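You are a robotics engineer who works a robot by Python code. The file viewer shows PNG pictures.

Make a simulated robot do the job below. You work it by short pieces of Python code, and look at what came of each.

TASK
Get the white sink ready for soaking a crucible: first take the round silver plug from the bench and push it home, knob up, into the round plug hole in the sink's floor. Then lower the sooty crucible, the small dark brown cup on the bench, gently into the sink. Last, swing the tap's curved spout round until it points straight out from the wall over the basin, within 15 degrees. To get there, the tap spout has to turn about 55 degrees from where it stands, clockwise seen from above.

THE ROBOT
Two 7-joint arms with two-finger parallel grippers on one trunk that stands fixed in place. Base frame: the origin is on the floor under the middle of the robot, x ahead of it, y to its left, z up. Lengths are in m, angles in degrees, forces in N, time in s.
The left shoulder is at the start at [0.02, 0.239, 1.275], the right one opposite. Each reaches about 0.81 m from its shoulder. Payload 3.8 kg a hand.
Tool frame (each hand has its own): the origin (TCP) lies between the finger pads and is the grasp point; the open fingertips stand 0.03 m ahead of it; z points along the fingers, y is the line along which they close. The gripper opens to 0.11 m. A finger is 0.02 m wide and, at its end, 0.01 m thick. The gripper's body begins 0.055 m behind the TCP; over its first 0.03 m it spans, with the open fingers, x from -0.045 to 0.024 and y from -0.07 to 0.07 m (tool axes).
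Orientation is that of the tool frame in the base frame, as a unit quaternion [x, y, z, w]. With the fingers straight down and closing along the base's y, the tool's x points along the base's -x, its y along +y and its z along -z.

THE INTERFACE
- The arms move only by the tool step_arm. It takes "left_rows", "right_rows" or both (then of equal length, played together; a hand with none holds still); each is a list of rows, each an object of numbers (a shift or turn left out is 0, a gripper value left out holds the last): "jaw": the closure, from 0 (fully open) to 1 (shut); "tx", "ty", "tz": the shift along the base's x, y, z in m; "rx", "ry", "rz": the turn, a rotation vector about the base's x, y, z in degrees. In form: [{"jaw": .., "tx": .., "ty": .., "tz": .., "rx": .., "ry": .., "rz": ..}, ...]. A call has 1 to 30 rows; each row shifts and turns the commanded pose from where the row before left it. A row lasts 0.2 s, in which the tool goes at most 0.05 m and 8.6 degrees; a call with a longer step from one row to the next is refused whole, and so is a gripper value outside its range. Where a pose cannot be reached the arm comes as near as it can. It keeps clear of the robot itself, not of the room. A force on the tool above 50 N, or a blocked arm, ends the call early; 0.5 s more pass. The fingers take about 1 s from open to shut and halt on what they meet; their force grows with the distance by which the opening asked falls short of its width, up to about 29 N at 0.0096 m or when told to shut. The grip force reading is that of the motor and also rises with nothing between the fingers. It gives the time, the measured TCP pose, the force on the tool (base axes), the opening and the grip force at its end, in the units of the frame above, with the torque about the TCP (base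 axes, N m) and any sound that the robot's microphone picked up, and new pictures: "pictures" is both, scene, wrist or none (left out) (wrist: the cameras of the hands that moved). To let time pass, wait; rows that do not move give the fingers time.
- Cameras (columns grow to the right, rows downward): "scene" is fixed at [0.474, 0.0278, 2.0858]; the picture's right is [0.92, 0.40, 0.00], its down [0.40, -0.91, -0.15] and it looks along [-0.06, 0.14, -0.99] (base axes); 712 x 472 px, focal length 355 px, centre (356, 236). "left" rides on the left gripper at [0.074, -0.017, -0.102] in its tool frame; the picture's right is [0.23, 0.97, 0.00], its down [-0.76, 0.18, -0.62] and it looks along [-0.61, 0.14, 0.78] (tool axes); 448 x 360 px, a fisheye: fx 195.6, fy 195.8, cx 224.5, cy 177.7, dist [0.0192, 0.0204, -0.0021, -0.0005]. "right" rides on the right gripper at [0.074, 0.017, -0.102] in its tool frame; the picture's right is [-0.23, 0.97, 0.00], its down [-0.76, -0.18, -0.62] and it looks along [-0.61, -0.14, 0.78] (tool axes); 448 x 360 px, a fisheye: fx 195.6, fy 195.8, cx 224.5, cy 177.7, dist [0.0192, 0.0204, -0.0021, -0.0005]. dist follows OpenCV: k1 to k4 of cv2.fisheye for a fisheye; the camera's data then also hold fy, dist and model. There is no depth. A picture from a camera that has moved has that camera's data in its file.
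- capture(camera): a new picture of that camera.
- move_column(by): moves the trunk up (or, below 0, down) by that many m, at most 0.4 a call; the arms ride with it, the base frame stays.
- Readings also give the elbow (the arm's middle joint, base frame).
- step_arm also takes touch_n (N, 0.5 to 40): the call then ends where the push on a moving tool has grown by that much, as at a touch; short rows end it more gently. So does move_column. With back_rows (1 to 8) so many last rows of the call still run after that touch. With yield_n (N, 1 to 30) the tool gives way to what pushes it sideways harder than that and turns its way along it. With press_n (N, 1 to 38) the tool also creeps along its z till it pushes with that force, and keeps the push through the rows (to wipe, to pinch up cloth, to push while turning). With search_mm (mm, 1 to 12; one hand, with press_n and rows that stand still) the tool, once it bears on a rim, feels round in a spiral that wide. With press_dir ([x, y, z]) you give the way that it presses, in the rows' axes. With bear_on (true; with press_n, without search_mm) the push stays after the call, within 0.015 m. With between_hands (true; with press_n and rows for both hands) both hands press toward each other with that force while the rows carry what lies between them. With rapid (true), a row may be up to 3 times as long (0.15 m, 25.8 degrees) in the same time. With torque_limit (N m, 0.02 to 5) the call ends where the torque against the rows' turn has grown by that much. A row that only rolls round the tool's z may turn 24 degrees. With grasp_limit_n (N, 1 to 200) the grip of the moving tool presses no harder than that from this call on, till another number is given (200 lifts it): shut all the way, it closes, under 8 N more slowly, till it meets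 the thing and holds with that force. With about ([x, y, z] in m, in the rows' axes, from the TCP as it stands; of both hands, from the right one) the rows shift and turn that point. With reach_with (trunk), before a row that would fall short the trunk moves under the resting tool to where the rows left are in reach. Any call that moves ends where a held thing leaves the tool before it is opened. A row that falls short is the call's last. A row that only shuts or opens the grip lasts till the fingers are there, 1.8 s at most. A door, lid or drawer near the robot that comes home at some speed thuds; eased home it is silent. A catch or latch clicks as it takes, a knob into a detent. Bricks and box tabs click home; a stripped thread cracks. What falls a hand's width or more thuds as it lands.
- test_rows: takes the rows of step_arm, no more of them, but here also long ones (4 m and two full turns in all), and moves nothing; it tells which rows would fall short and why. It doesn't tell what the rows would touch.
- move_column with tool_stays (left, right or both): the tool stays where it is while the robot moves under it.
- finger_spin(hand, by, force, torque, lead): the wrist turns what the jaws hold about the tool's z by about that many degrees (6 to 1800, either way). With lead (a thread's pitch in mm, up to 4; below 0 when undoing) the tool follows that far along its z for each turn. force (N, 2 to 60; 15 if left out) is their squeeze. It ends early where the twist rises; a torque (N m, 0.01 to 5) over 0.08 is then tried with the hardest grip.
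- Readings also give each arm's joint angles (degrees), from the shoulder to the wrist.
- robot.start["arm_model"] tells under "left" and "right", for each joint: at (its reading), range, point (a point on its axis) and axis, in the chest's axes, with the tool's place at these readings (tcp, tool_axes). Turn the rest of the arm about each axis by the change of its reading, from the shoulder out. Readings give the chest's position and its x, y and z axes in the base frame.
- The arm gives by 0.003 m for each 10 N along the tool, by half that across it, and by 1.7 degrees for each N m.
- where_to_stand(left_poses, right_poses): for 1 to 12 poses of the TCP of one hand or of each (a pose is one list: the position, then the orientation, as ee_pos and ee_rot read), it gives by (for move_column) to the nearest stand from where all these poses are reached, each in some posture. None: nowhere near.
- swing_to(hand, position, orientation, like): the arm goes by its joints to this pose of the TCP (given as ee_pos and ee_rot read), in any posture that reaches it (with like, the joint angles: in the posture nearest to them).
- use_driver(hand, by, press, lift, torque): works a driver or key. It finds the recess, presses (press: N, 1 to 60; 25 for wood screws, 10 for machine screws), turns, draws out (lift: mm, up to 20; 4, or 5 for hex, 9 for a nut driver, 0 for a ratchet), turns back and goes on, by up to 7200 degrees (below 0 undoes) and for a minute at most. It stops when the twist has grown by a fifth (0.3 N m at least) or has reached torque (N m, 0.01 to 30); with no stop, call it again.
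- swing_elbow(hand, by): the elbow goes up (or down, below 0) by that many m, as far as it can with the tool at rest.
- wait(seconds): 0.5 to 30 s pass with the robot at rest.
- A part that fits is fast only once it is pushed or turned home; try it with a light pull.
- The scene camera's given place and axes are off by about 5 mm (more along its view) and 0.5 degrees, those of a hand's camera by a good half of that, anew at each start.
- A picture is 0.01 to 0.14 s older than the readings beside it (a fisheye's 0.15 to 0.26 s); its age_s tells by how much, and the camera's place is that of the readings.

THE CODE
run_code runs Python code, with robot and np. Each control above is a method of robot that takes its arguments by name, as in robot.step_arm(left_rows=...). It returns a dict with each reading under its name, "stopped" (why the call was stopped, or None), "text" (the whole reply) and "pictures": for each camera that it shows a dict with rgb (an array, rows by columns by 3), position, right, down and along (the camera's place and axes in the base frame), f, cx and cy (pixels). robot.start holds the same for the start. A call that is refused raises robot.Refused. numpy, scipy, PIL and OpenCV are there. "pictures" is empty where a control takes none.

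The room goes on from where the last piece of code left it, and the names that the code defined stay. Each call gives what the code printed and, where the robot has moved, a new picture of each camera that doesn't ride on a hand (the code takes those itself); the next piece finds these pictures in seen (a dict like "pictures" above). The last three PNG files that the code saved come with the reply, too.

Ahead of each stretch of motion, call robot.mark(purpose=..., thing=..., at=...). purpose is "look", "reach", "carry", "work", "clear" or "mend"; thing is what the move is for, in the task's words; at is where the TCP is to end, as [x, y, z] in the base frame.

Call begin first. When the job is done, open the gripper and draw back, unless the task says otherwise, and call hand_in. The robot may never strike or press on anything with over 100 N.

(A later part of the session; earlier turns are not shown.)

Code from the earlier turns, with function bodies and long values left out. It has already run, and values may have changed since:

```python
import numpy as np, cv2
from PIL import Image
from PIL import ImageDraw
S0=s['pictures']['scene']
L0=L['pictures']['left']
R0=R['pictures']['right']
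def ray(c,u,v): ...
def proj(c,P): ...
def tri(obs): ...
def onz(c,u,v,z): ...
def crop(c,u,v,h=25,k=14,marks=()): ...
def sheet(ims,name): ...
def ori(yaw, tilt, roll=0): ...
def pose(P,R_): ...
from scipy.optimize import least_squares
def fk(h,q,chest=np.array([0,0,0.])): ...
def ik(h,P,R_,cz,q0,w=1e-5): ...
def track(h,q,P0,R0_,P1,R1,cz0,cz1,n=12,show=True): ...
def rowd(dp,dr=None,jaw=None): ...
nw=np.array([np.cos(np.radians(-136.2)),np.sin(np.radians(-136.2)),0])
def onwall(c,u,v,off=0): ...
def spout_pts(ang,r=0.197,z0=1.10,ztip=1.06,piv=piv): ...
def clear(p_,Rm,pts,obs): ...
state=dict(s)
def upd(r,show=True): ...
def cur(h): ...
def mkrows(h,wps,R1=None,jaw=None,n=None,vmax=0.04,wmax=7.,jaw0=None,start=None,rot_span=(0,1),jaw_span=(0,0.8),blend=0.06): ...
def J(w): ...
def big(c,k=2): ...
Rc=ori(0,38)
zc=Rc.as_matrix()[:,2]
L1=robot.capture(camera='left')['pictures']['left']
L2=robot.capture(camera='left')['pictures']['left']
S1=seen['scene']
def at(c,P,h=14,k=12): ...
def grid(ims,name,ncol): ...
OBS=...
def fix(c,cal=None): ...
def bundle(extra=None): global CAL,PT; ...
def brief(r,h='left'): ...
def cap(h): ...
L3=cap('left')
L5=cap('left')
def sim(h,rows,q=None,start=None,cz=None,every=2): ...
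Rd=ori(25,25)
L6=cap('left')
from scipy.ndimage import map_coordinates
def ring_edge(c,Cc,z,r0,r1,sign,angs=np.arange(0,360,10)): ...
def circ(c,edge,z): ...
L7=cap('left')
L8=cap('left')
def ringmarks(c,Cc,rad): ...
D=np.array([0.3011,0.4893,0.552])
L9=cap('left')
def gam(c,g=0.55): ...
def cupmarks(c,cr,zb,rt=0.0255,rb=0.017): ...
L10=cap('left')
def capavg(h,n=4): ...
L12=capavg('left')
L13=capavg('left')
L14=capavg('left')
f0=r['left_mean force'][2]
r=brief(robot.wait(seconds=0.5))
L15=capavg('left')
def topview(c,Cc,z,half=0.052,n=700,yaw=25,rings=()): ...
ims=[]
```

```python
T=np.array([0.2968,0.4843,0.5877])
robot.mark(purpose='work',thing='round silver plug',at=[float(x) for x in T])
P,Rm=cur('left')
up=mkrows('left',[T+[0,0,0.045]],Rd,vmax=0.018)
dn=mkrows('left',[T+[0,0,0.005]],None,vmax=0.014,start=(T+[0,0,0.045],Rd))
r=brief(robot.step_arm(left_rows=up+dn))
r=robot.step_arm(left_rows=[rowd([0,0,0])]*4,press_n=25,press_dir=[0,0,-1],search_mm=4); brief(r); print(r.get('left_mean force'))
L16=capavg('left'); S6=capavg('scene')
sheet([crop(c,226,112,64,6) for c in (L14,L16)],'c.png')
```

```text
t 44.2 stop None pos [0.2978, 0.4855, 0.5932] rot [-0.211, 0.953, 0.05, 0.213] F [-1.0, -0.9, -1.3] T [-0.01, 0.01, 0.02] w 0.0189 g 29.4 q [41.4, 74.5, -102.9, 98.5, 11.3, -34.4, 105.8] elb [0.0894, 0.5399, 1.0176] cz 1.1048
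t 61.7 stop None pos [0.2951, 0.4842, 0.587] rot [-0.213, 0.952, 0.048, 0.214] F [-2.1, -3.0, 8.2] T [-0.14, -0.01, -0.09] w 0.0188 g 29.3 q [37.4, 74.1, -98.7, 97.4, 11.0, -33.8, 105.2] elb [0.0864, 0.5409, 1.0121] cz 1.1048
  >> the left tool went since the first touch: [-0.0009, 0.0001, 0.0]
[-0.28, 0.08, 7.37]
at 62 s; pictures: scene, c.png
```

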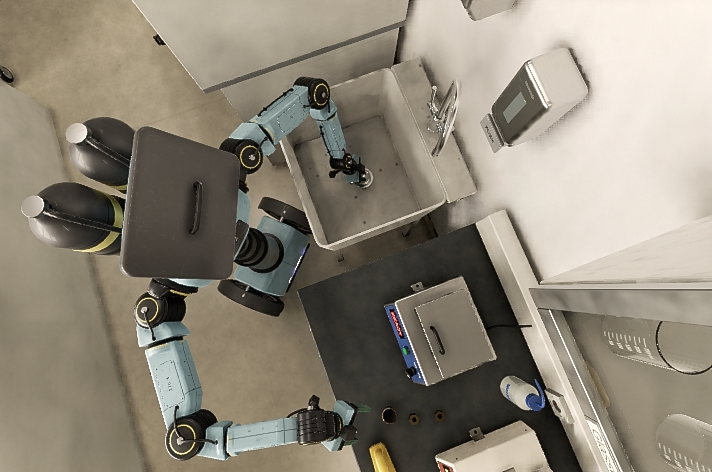

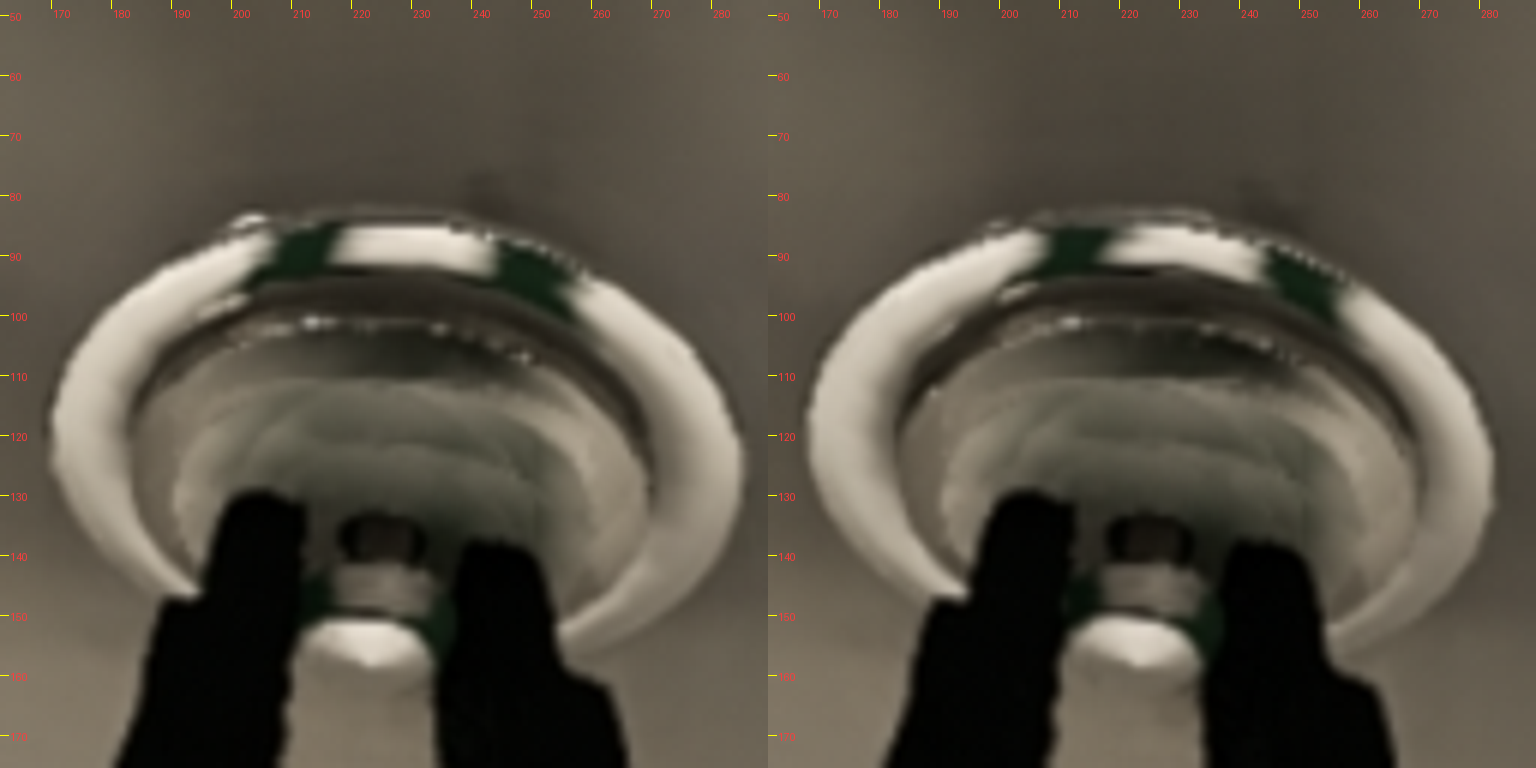

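```python
print(r['text'])
views=[L6,L7,L8,L12,L9,L16]
grid([crop(c,*proj(fix(c),PT['s1']),14,14,[proj(fix(c),PT['s1'])]) for c in views],'a.png',3)
big(L16).save('b.png')
sheet([big(gam(L2,0.5)).crop((100,0,800,450)),big(gam(L5,0.5)).crop((100,0,800,450))],'c.png')
```

```text
time: 61.7
left_ee_pos: [0.2951, 0.4842, 0.587]
left_ee_rot: [-0.213, 0.952, 0.048, 0.214]
left_force: [-2.1, -3.0, 8.2]
left_mean force: [-0.28, 0.08, 7.37]
left_torque: [-0.14, -0.01, -0.09]
left_gripper_width: 0.0188
left_grasp_force: 29.3
left_joint angles: [37.4, 74.1, -98.7, 97.4, 11.0, -33.8, 105.2]
left_elbow: [0.0864, 0.5409, 1.0121]
right_ee_pos: [0.6311, -0.3148, 1.017]
right_ee_rot: [-0.002, 0.946, 0.002, 0.325]
right_force: [0.8, -0.4, -0.3]
right_mean force: [-0.06, -0.01, -0.02]
right_torque: [0.04, -0.03, -0.01]
right_gripper_width: 0.0789
right_grasp_force: 0.1
right_joint angles: [99.1, 48.2, -93.2, 82.8, -107.1, 63.5, -140.9]
right_elbow: [0.2543, -0.4623, 1.1436]
left joints allow a turn about the tool's z of: [300.0, -290.0]
the left tool went since the first touch: [-0.0009, 0.0001, 0.0]
trunk travel left (down, up): [-0.203, 0.367]
chest position: [-0.0011, -0.0009, 1.1048]
chest axes: [[1.0, 0.0, 0.0004], [0.0, 1.0, 0.0007], [-0.0004, -0.0007, 1.0]]
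at 62 s; pictures: a.png, b.png, c.png
```

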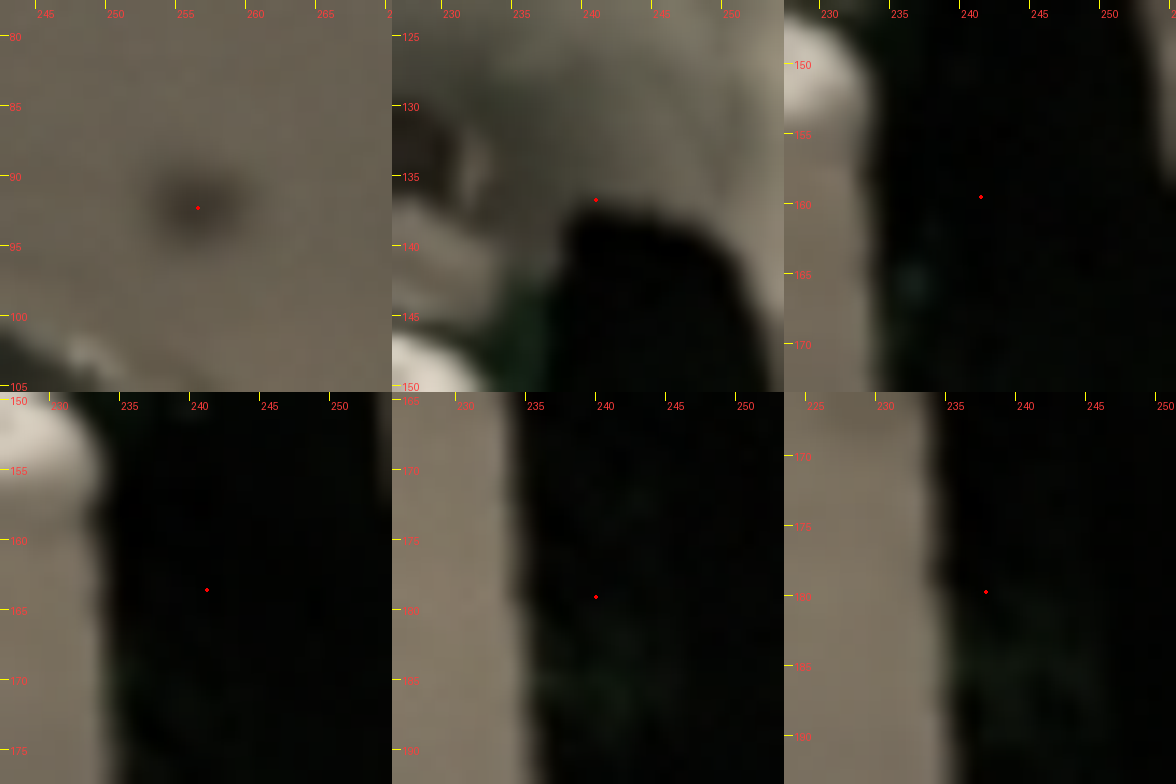

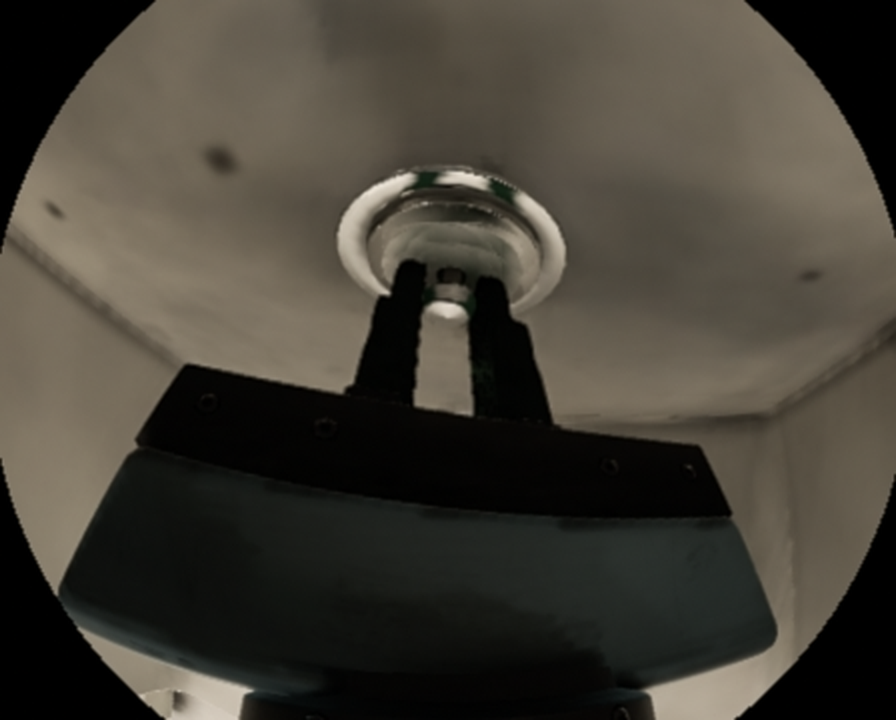

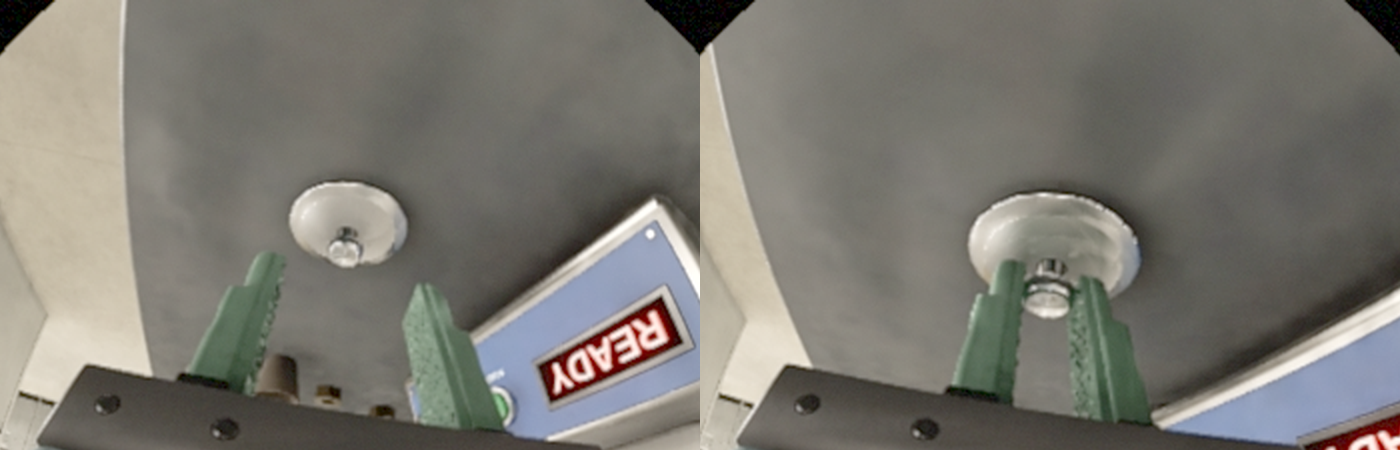

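```python
from scipy.ndimage import gaussian_filter
def blob(c,u,v,h=7):
    g=c['rgb'].astype(float).mean(2)
    for it in range(2):
        u0,v0=int(round(u)),int(round(v)); 
        ys,xs=np.mgrid[max(v0-h,0):v0+h+1,max(u0-h,0):u0+h+1]; w=g[ys,xs]
        def m(x):
            dx=xs-x[0];dy=ys-x[1]
            return (x[2]+x[3]*dx+x[4]*dy-x[5]*np.exp(-(x[6]*dx)**2-(x[7]*dy+x[8]*dx)**2)-w).ravel()
        x=least_squares(m,[u,v,w.mean(),0,0,25,.35,.35,0]).x; u,v=x[:2]
    return u,v
for n,(u,v) in dict(s2=(190.8,8.3),s4=(112,26.5),s5=(362,51.5)).items():
    Q=onz(fix(L6),u,v,0.551); ob=[]
    for c in (L6,L7,L8,L9,L12,L13,L15,L16):
        uv=blob(c,*proj(fix(c),Q),h=11 if n=='s2' else 7); ob.append((c,*uv))
    print(n,tri([(fix(c),u,v) for c,u,v in ob]))
    OBS[n]=[(S1,*blob(S1,*proj(fix(S1),Q),h=4)),(L0,*blob(L0,*proj(fix(L0),Q),h=4))]+[ob[i] for i in (0,1,4,7)]
OBS['s2'].append((R0,311.5,37.3))
# bench edge line
def edge_pts(c,A,B,ts):
    g=c['rgb'].astype(float).mean(2); cf=fix(c); out=[]
    for t in ts:
        Q=A+(B-A)*t; uv=np.array([proj(cf,Q+nw*x) for x in np.linspace(-0.02,0.02,161)])
        if uv.min()<3 or np.linalg.norm(uv[80]-[224,178])>215: continue
        val=map_coordinates(g,[uv[:,1],uv[:,0]],order=3); i=np.argmax(np.gradient(val)); out.append(uv[i])
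    return out
A=np.array([0.3023,-0.0578,0.859]);B=np.array([0.7219,-0.4886,0.859])
for z in (0.85,0.855,0.86,0.865):
    print(z,[round(float(np.median([(onz(fix(c),u,v,z)-A)@nw for u,v in edge_pts(c,A,B,np.linspace(0.35,0.55,12))])),4) for c in (S0,L0,L1,L2,L3,L5)])
bundle()
```

```text
s2 (array([0.3088, 0.3955, 0.5514]), [array([ 0.2, -0.4]), array([-1.1, -0.3]), array([-0.5,  0.3]), array([-0.4, -0.6]), array([1.4, 1.4]), array([1.3, 0.1]), array([0.1, 0.1]), array([-0.8, -0.5])])
s4 (array([0.3902, 0.3081, 0.5509]), [array([ 0.2, -0.6]), array([-1. ,  0.2]), array([-0.5,  0.3]), array([-0.1, -0.5]), array([1.2, 1. ]), array([0.9, 0.2]), array([-0.1, -0. ]), array([-0.4, -0.6])])
s5 (array([0.1868, 0.5973, 0.5515]), [array([-0.1, -0.1]), array([ 0.4, -0.3]), array([-0.7,  0. ]), array([-0.4, -0.7]), array([0.4, 1.1]), array([ 0.7, -0.3]), array([0.2, 0.3]), array([-0.5, -0.1])])
0.85 [-0.0014, -0.0014, -0.0022, 0.0029, 0.0041, 0.0035]
0.855 [-0.0021, -0.0038, -0.0032, 0.0003, 0.0002, -0.0011]
0.86 [-0.0028, -0.0061, -0.0042, -0.0023, -0.0038, -0.0057]
0.865 [-0.0036, -0.0085, -0.0052, -0.0049, -0.0077, -0.0103]
S [-0.4807  0.102  -1.0231] [-0.0011  0.0003  0.0037]
L [-0.1731  0.412  -0.0658] [ 0.0024  0.003  -0.0021]
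R [-0.0437 -0.0783 -0.3037] [0.0016 0.0037 0.0019]
nut [ 0.8173 -0.27    0.8742] sd [0.0022 0.0019 0.0024] res [0.4, 0.3, 0.3, 0.2, 0.1, 0.3, 0.7]
tab [0.6605 0.1252 0.8682] sd [0.0017 0.0019 0.0028] res [0.3, 0.6, 0.2, 0.1]
btn [ 0.6936 -0.0808  0.9388] sd [0.0014 0.0018 0.0023] res [0.2, 0.1, 0.1, 0.1, 0.2, 0.1]
cru [ 0.7348 -0.2854  0.9008] sd [0.0021 0.0019 0.0025] res [0.1, 0.2, 0.2, 0.4, 0.3]
knob [ 0.5841 -0.1473  0.8836] sd [0.0019 0.0019 0.0029] res [0.4, 0.4, 0.2, 0.3, 0.7, 0.4, 1.7]
drain [0.3004 0.4883 0.5543] sd [0.0016 0.0021 0.0043] res [0.1, 0.1, 0.1, 0.0]
s1 [0.3578 0.5532 0.5525] sd [0.0017 0.0023 0.0035] res [0.2, 0.1, 0.0, 0.0]
s2 [0.3092 0.3959 0.5515] sd [0.0013 0.0015 0.0025] res [0.2, 0.1, 0.2, 0.9, 2.3, 0.6, 0.1]
tip [0.5231 0.4917 1.0671] sd [0.0021 0.0026 0.0031] res [0.2, 0.3, 0.2]
collar [0.4949 0.683  0.935 ] sd [0.0028 0.0047 0.0064] res [0.3, 0.7, 1.2]
s3 [0.4599 0.7058 0.8617] sd [0.0024 0.0046 0.0057] res [0.3, 0.3, 0.4]
s4 [0.391  0.3078 0.5508] sd [0.0014 0.0016 0.0023] res [0.2, 0.1, 0.4, 1.0, 1.6, 0.8]
s5 [0.1866 0.5981 0.552 ] sd [0.0013 0.0018 0.0026] res [0.1, 0.3, 0.1, 0.4, 1.1, 0.7]
at 62 s; pictures: none, as the robot has not moved
```

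```python
def still(h='left',n=3,d=(0,0,0)):
    r=robot.step_arm(**{h+'_rows':[rowd(d)]+[rowd([0,0,0])]*n}); upd(r,False)
    print(r['time'],r['stopped'],r[h+'_ee_pos'],'meanF',r.get(h+'_mean force'),'T',r[h+'_torque'],[l for l in r['text'].split('\n') if not l.startswith(('time','left','right','trunk','chest'))])
    return r
r=brief(robot.step_arm(left_rows=[rowd([-0.0003,-0.0006,0])]+[rowd([0,0,0])]*5,press_n=25,press_dir=[0,0,-1]))
r=brief(robot.step_arm(left_rows=[rowd([0,0,0.0028])]*2))
r=still(d=(0,0,0.0025)); z0=r['left_ee_pos'][2]
for i in range(10):
    f=r['left_mean force'][2]
    if f<-1.3 or r['left_ee_pos'][2]>z0+0.0018: break
    r=still(d=(0,0,0.0005+max(f,0)/3000))
L17=capavg('left')
sheet([crop(c,226,112,64,6) for c in (L16,L17)],'c.png')
```

```text
t 63.1 stop None pos [0.2953, 0.4844, 0.5868] rot [-0.213, 0.951, 0.047, 0.218] F [-3.3, -1.5, 23.6] T [-0.01, 0.02, -0.01] w 0.0188 g 28.5 q [37.0, 74.0, -98.4, 97.1, 10.3, -33.7, 105.8] elb [0.0856, 0.5389, 1.0132] cz 1.1076
t 63.8 stop None pos [0.2955, 0.4845, 0.5869] rot [-0.213, 0.952, 0.047, 0.217] F [-1.5, -2.3, 10.4] T [0.04, -0.09, -0.02] w 0.0188 g 29.2 q [36.9, 74.1, -98.2, 97.4, 10.5, -33.8, 105.5] elb [0.0856, 0.5389, 1.0132] cz 1.1065
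64.7 None [0.2955, 0.4847, 0.587] meanF [-0.09, -1.69, 2.99] T [0.02, -0.11, -0.04] []
65.6 None [0.2957, 0.4869, 0.5877] meanF [0.43, -0.34, 0.57] T [-0.02, -0.06, -0.02] []
66.5 None [0.2944, 0.4864, 0.5898] meanF [-0.1, -0.02, -0.43] T [0.0, -0.01, 0.0] []
at 67 s; pictures: scene, c.png
```

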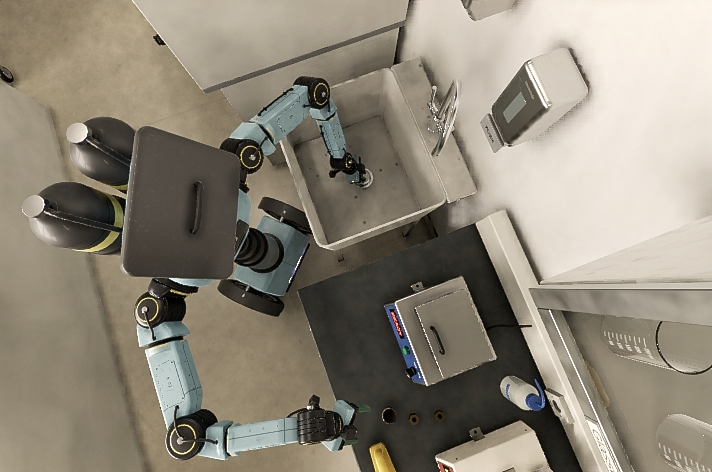

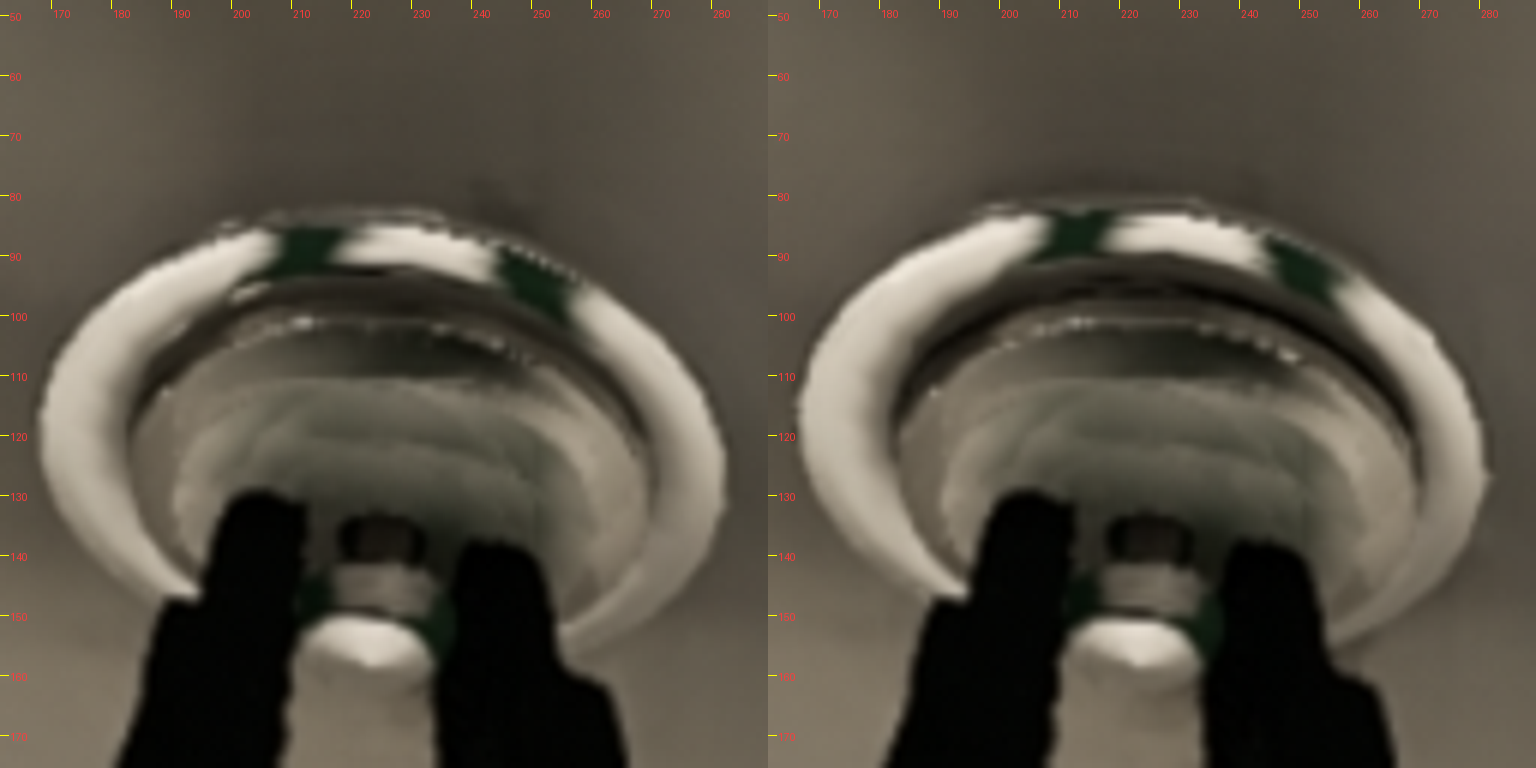

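```python
T=np.array([0.2968,0.4843,0.587])
robot.mark(purpose='work',thing='round silver plug',at=[float(x) for x in T])
up=mkrows('left',[T+[0,0,0.06]],Rd,vmax=0.022)
dn=mkrows('left',[T+[0,0,0.005]],None,vmax=0.018,start=(T+[0,0,0.06],Rd))
r=brief(robot.step_arm(left_rows=up+dn))
L18=capavg('left'); S7=capavg('scene')
def tv(c,n=600):
    o=ring_edge(c,D,0.551,0.041,0.050,-1,np.r_[np.arange(75,160,6),np.arange(245,345,6)])
    cc=circ(fix(c),o,0.551); print(cc); return topview(c,cc[0],0.551,n=n,rings=(0.0,0.034,0.045))
sheet([tv(L18),crop(S7,362,177,15,20)],'a.png')
```

```text
t 68.8 stop None pos [0.2976, 0.4855, 0.5903] rot [-0.209, 0.954, 0.046, 0.21] F [-0.2, -1.0, -1.0] T [-0.01, -0.01, 0.0] w 0.0188 g 29.0 q [36.3, 74.3, -96.6, 97.5, 13.4, -33.7, 102.0] elb [0.0864, 0.5375, 1.0078] cz 1.1064
(array([0.3009, 0.4886, 0.0444]), 0.0001)
at 69 s; pictures: scene, a.png
```

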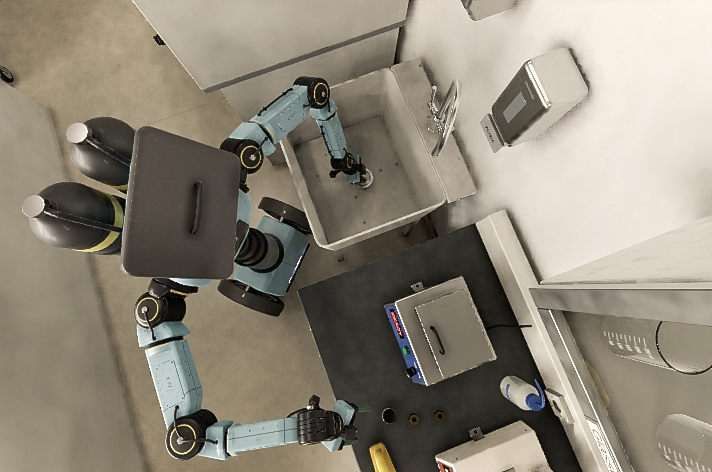

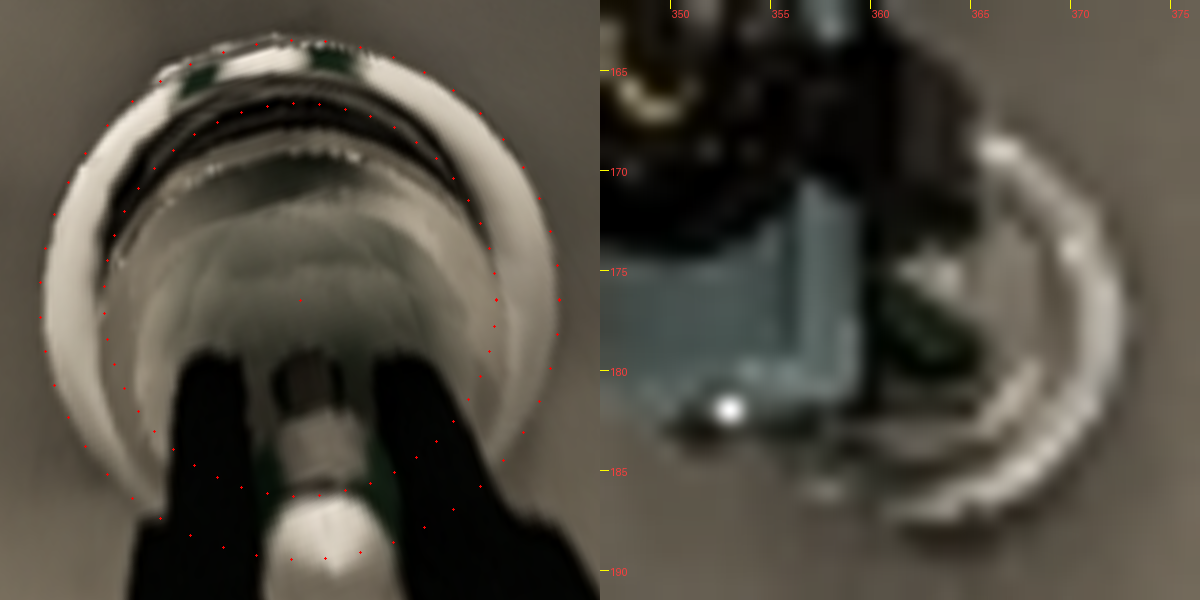

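```python
r=brief(robot.step_arm(left_rows=[rowd([-0.0003,-0.0008,-0.002]),rowd([0,0,-0.0015]),rowd([0,0,0]),{'jaw':J(0.032)}]))
L19=capavg('left'); S8=capavg('scene')
sheet([tv(L19),crop(S8,362,177,15,20)],'a.png')
```

```text
t 69.9 stop None pos [0.2971, 0.4837, 0.5879] rot [-0.209, 0.953, 0.046, 0.212] F [0.6, -0.3, 2.5] T [0.02, 0.01, -0.04] w 0.032 g 0.1 q [35.8, 74.0, -96.3, 97.4, 12.5, -33.9, 102.8] elb [0.0854, 0.5429, 1.0077] cz 1.1064
(array([0.3035, 0.4901, 0.0455]), 0.00011)
at 70 s; pictures: scene, a.png
```

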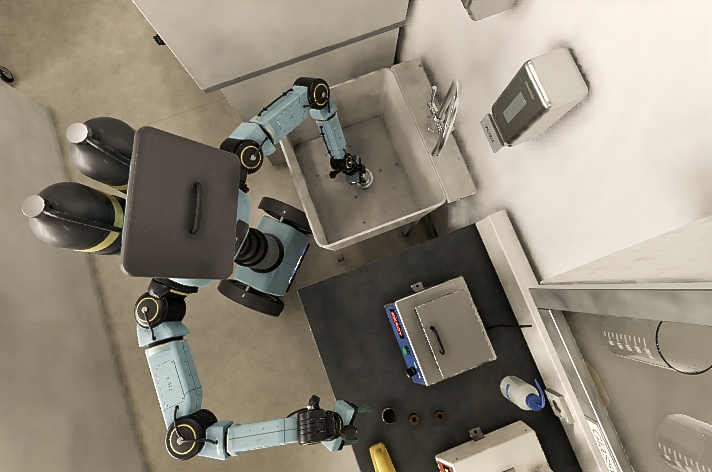

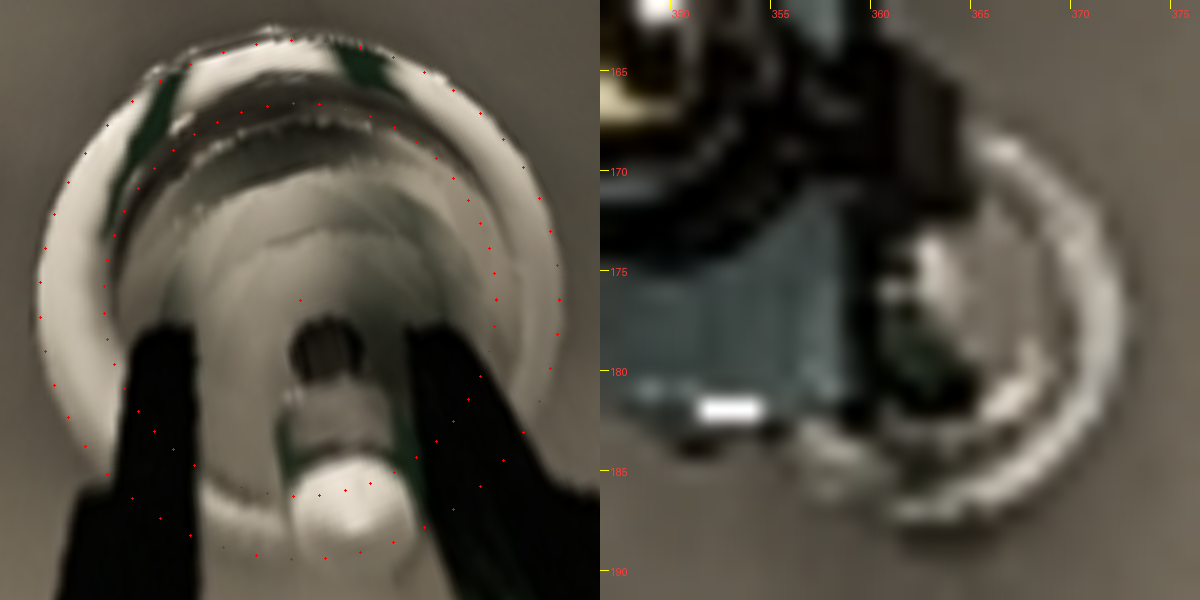

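```python
robot.mark(purpose='mend',thing='round silver plug',at=[0.297,0.4843,0.592])
r=still(d=(0,0.0003,0.0055),n=1)
r=robot.step_arm(left_rows=[{'jaw':J(0.0245)}]+[rowd([0,0,0])]*2); brief(r); print(r.get('left_mean force'))
L20=capavg('left')
sheet([tv(L19),tv(L20)],'a.png')
```

```text
70.5 None [0.2966, 0.4841, 0.5915] meanF None T [0.02, 0.01, 0.02] []
t 71.4 stop None pos [0.2966, 0.4841, 0.5915] rot [-0.209, 0.954, 0.045, 0.211] F [-0.6, -0.2, 0.5] T [-0.01, -0.01, 0.01] w 0.0247 g 0.3 q [36.1, 74.8, -96.3, 98.2, 13.1, -34.0, 102.1] elb [0.0814, 0.5409, 1.0111] cz 1.1064
[0.26, 0.21, -0.02]
(array([0.3035, 0.4901, 0.0455]), 0.00011)
(array([0.3023, 0.4889, 0.0451]), 0.00011)
at 71 s; pictures: scene, a.png
```

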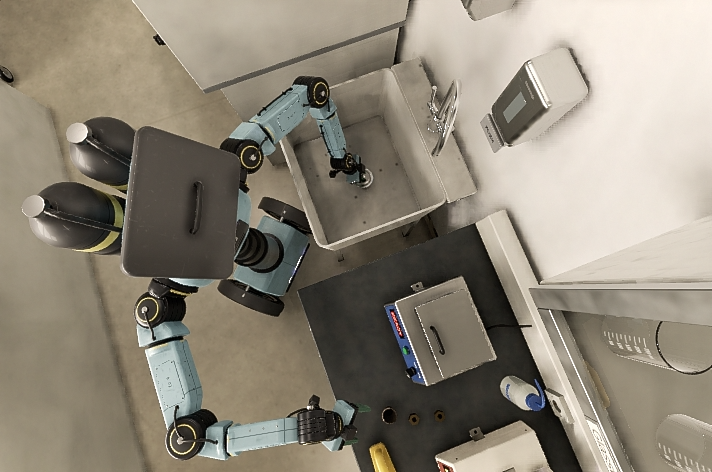

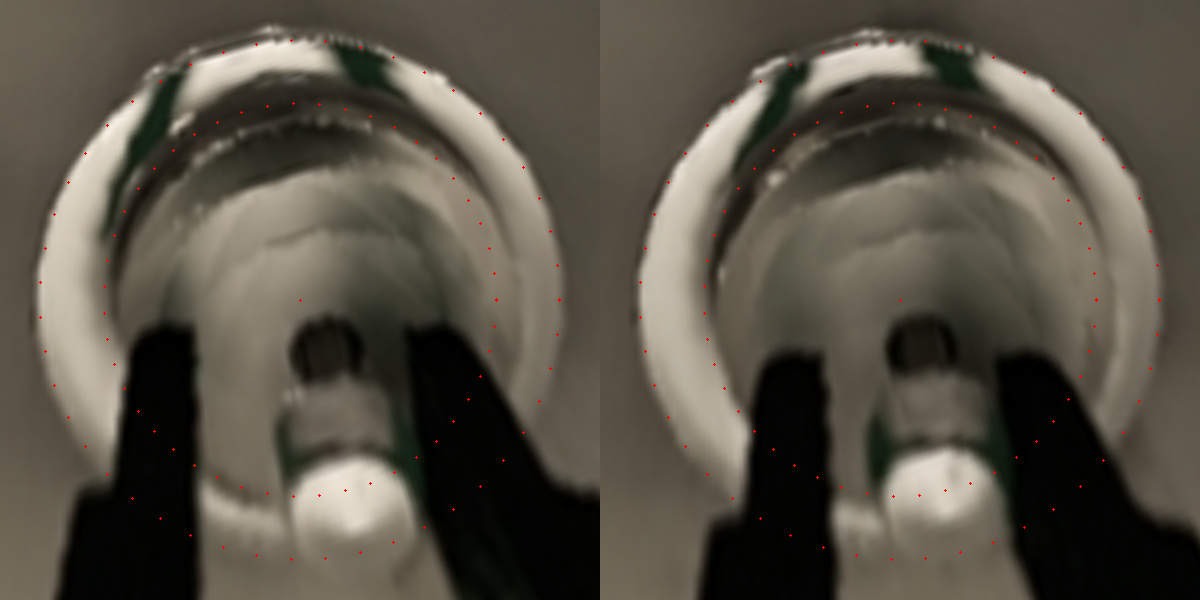

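```python
T=np.array([0.2972,0.4843,0.5915])
robot.mark(purpose='mend',thing='round silver plug',at=[float(x) for x in T])
r=brief(robot.step_arm(left_rows=[{'jaw':1.0}]))
L21=capavg('left'); print(cur('left')[0])
up=mkrows('left',[T+[0,0,0.055]],Rd,vmax=0.022)
dn=mkrows('left',[T+[0,0,0.0045]],None,vmax=0.018,start=(T+[0,0,0.055],Rd))
r=brief(robot.step_arm(left_rows=up+dn))
L22=capavg('left'); S9=capavg('scene')
sheet([tv(L21,520),tv(L22,520),crop(S9,362,177,13,20)],'a.png')
```

```text
t 72.0 stop None pos [0.2965, 0.4842, 0.5915] rot [-0.209, 0.954, 0.045, 0.211] F [0.7, -0.3, 1.0] T [0.06, 0.0, -0.02] w 0.0189 g 28.7 q [36.1, 74.8, -96.3, 98.2, 13.1, -34.0, 102.1] elb [0.0814, 0.5409, 1.0111] cz 1.1064
[0.2965 0.4842 0.5915]
t 74.0 stop None pos [0.2982, 0.4846, 0.5961] rot [-0.209, 0.954, 0.045, 0.211] F [-0.6, 0.1, -0.1] T [-0.01, -0.01, -0.01] w 0.0189 g 28.9 q [38.5, 75.2, -98.6, 99.0, 13.4, -34.3, 102.4] elb [0.0847, 0.5448, 1.0149] cz 1.1063
(array([0.3023, 0.489 , 0.0451]), 0.00012)
(array([0.3019, 0.4873, 0.0442]), 9e-05)
at 74 s; pictures: scene, a.png
```

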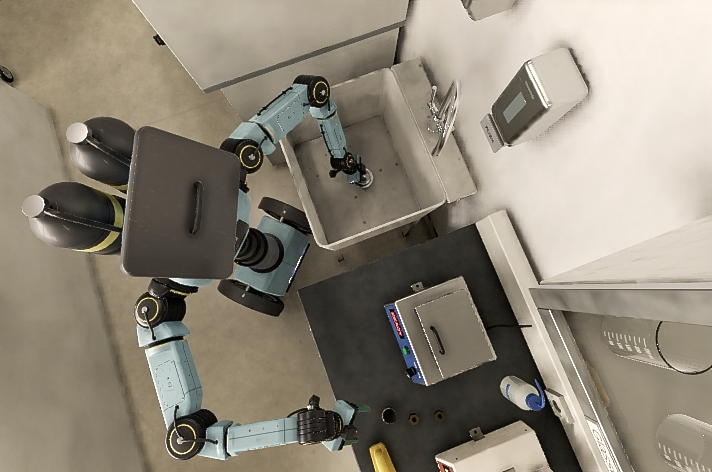

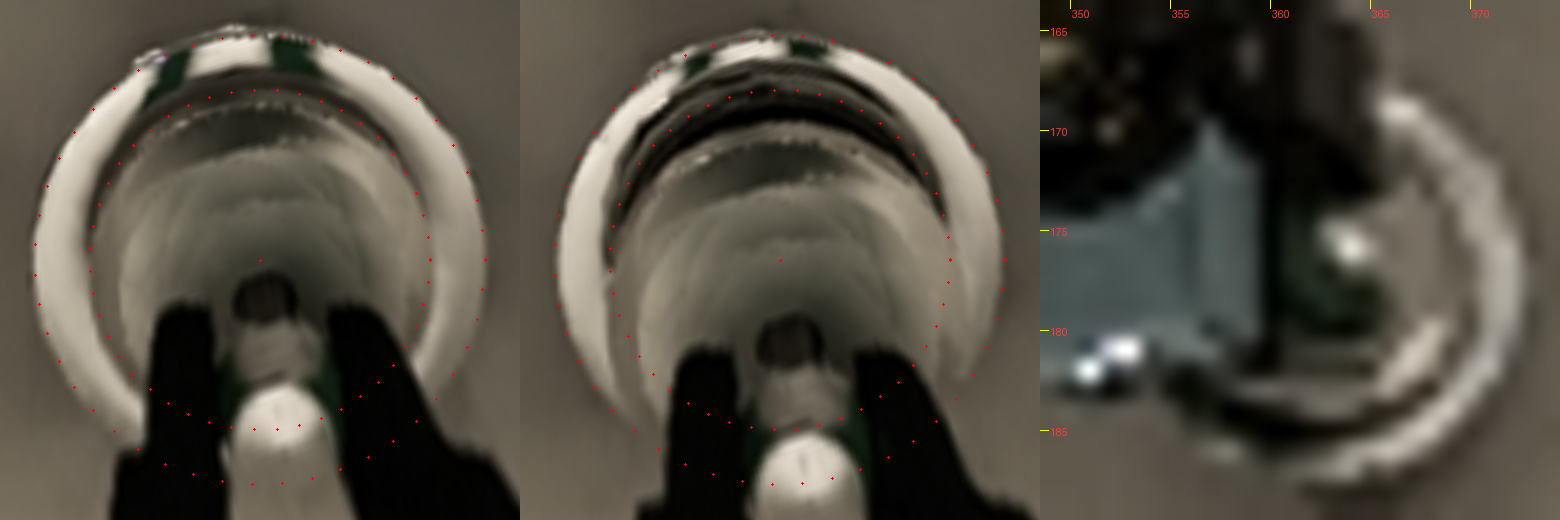

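```python
robot.mark(purpose='work',thing='round silver plug',at=[float(x) for x in T])
r=brief(robot.step_arm(left_rows=[rowd([0,0,0])]*8,press_n=20,press_dir=[-0.03,-0.01,-1]))
L23=capavg('left'); S10=capavg('scene')
sheet([tv(L21,520),tv(L23,520),crop(S10,362,177,13,20)],'a.png')
```

```text
t 75.7 stop None pos [0.2982, 0.4841, 0.5916] rot [-0.209, 0.953, 0.047, 0.216] F [-1.8, 0.0, 19.9] T [0.06, -0.08, -0.02] w 0.0189 g 29.3 q [37.4, 74.4, -98.0, 98.0, 11.7, -34.1, 103.9] elb [0.088, 0.5411, 1.0126] cz 1.1055
(array([0.3023, 0.489 , 0.0451]), 0.00012)
(array([0.3029, 0.4908, 0.0457]), 0.00011)
at 76 s; pictures: scene, a.png
```

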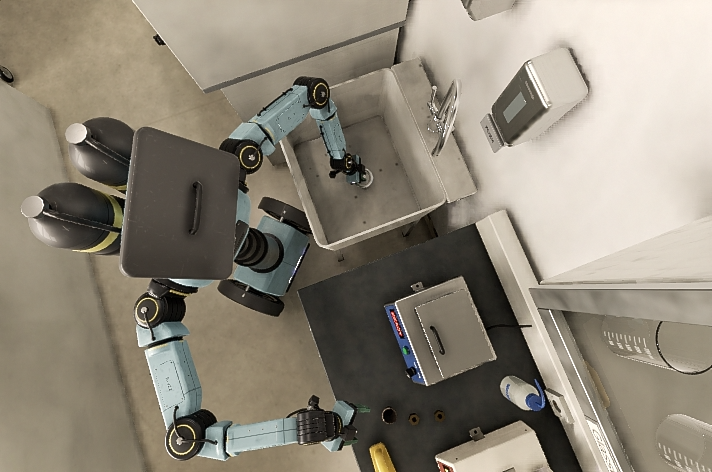

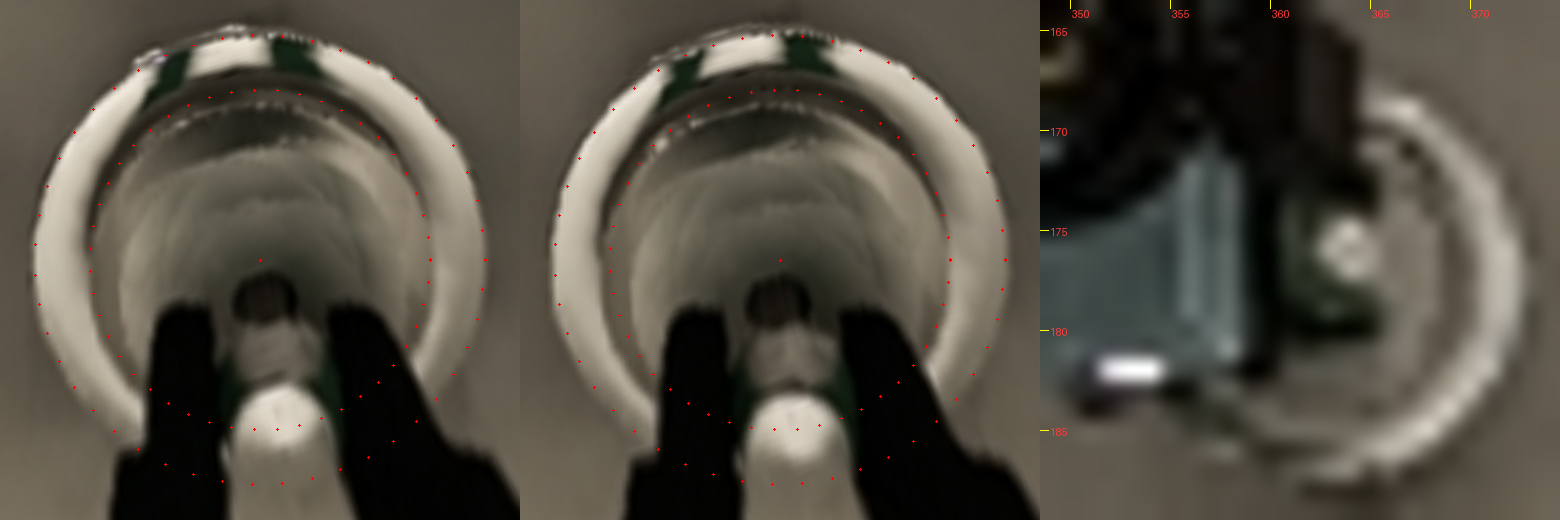

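```python
P,Rm=cur('left')
robot.mark(purpose='clear',thing='round silver plug',at=[0.30,0.475,0.69])
rows=[rowd([0,0,0.003])]*2+[{'jaw':J(0.034)}]+mkrows('left',[P+[0,0,0.04],[0.30,0.475,0.69]],None,jaw=J(0.06),jaw0=J(0.034),vmax=0.035)
r=brief(robot.step_arm(left_rows=rows))
L24=capavg('left')
u,v=proj(fix(L24),D)
sheet([crop(L24,u,v,48,7),tv(L24,672)],'a.png')
```

```text
t 77.9 stop None pos [0.2999, 0.4743, 0.6907] rot [-0.212, 0.953, 0.05, 0.209] F [-0.6, 0.3, -0.5] T [-0.01, 0.01, -0.01] w 0.06 g 0.1 q [44.5, 87.1, -94.0, 116.3, 26.3, -43.4, 89.9] elb [0.0547, 0.5615, 1.0716] cz 1.1054
(array([0.3018, 0.4901, 0.0451]), 0.00024)
at 78 s; pictures: scene, a.png
```

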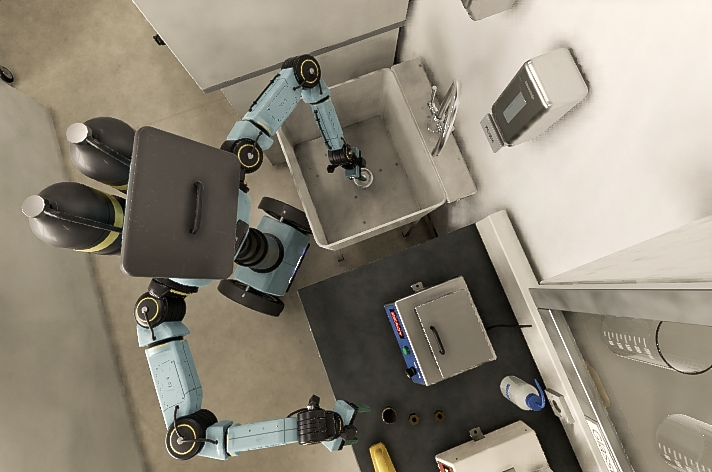

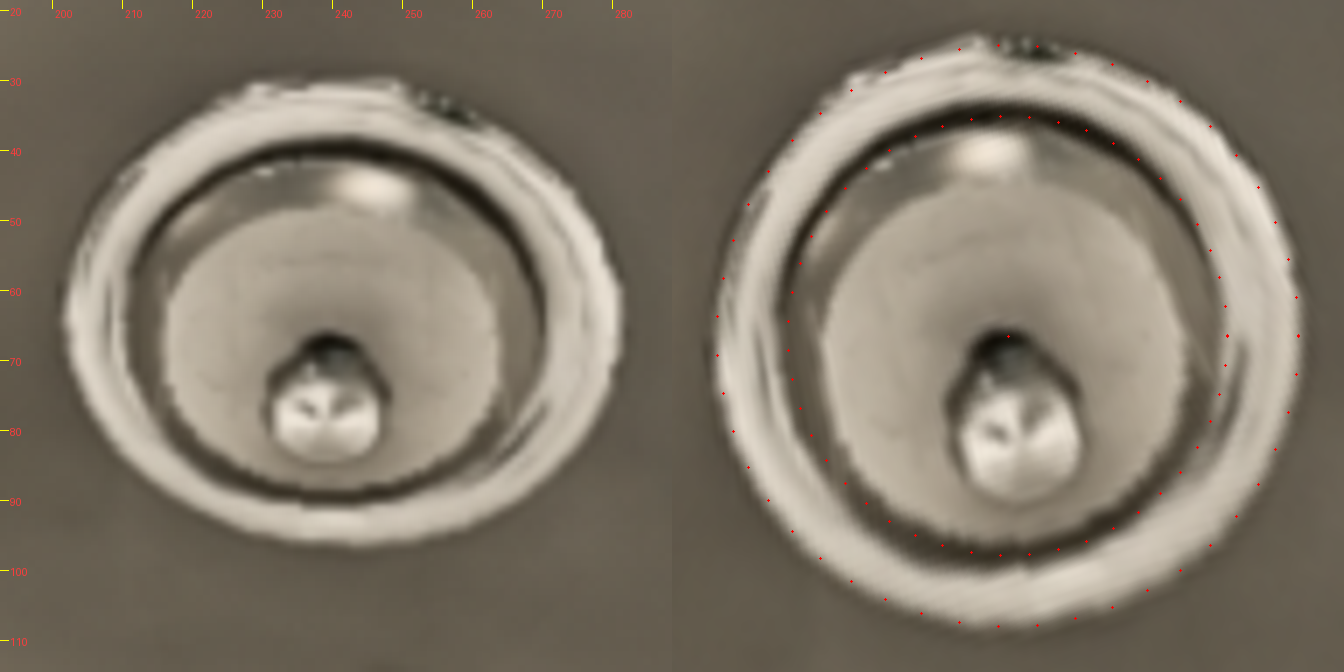

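```python
cr=PT['cru']; Gc=cr-Rc.apply([0,0,0.007]); print(Gc)
spot=np.array([0.455,-0.055])
Rl=ori(-20,0)
Wl=np.array([0.41,0.22,1.01])
lrows=mkrows('left',[[0.335,0.42,0.84],[0.385,0.32,1.0],Wl],Rl,jaw=J(0.08),vmax=0.045,blend=0.08)
rrows=mkrows('right',[Gc-0.06*zc],Rc,n=len(lrows))
sim('left',lrows)
print(robot.test_rows(left_rows=lrows,right_rows=rrows)['text'],robot.test_rows(right_rows=mkrows('right',[Gc],Rc))['text'])
```

```text
[ 0.7305 -0.2854  0.9063]
0 [0.302 0.471 0.7  ] [ 45.  88. -93. 118.  29. -44.  87.] 0.0 elb [0.05 0.56 1.08] rim 0.105 tap 0.246
2 [0.313 0.454 0.747] [ 50.  91. -89. 123.  42. -51.  73.] 0.0 elb [0.04 0.56 1.09] rim 0.114 tap 0.233
4 [0.332 0.424 0.822] [ 58.  91. -80. 128.  61. -64.  56.] 0.0 elb [0.04 0.56 1.1 ] rim 0.114 tap 0.174
6 [0.351 0.387 0.893] [ 67.  85. -72. 129.  75. -81.  46.] 0.0 elb [0.07 0.56 1.09] rim 0.098 tap 0.141
8 [0.373 0.343 0.959] [ 77.  74. -67. 124.  86. -97.  43.] 0.0 elb [0.13 0.54 1.09] rim 0.088 tap 0.132
10 [0.395 0.28  1.003] [  84.   59.  -66.  117.   93. -107.   43.] 0.0 elb [0.21 0.5  1.1 ] rim 0.099 tap 0.145
12 [0.408 0.23  1.009] [  86.   49.  -67.  112.   94. -109.   44.] 0.0 elb [0.25 0.47 1.1 ] rim 0.101 tap 0.177
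13 [0.41 0.22 1.01] [  86.   47.  -68.  111.   94. -109.   43.] 0.0 elb [0.26 0.46 1.1 ] rim 0.103 tap 0.179
every row is in reach every row is in reach
at 78 s; pictures: scene
```

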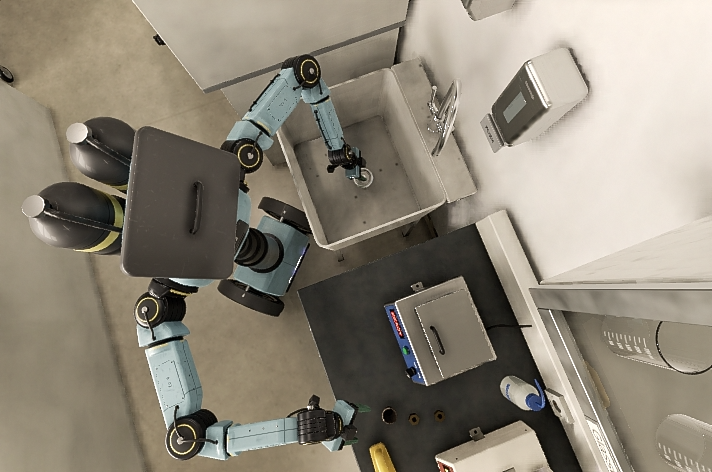

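```python
Rl=ori(-15,12); Wl=np.array([0.415,0.21,1.0])
lrows=mkrows('left',[[0.335,0.42,0.84],[0.385,0.32,0.99],Wl],Rl,jaw=J(0.08),vmax=0.045,blend=0.08)
rrows=mkrows('right',[Gc-0.06*zc],Rc,n=len(lrows))
robot.mark(purpose='reach',thing='sooty crucible',at=[float(x) for x in Gc])
r=robot.step_arm(left_rows=lrows,right_rows=rrows); brief(r); brief(r,'right')
R3=capavg('right'); S11=capavg('scene'); L25=capavg('left')
P,Rm=cur('right'); w=state['right_gripper_width']/2
mk=[proj(fix(R3),P+Rm.apply([x,y,0.03])) for x in (-.01,.01) for y in (-w,w)]+cupmarks(R3,cr,0.8595,0.0235,0.015)
crop(gam(R3,0.7),226,135,75,7,mk).save('a.png')
sheet([crop(S1,362,177,15,18),crop(S11,362,177,15,18)],'b.png')
```

```text
t 81.1 stop None pos [0.413, 0.2092, 0.9986] rot [0.13, 0.986, -0.015, 0.104] F [-0.3, 0.1, 0.0] T [-0.01, -0.02, -0.03] w 0.0792 g 0.1 q [83.0, 50.7, -66.3, 119.3, 85.4, -100.6, 51.0] elb [0.2453, 0.4707, 1.0899] cz 1.1051
t 81.1 stop None pos [0.6924, -0.2871, 0.9532] rot [-0.001, 0.946, 0.002, 0.324] F [-0.6, 1.1, 0.3] T [0.02, 0.02, -0.01] w 0.0789 g 0.0 q [91.7, 35.3, -93.9, 63.6, -107.8, 55.3, -145.2] elb [0.2998, -0.3995, 1.1128] cz 1.1051
at 81 s; pictures: scene, a.png, b.png
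```

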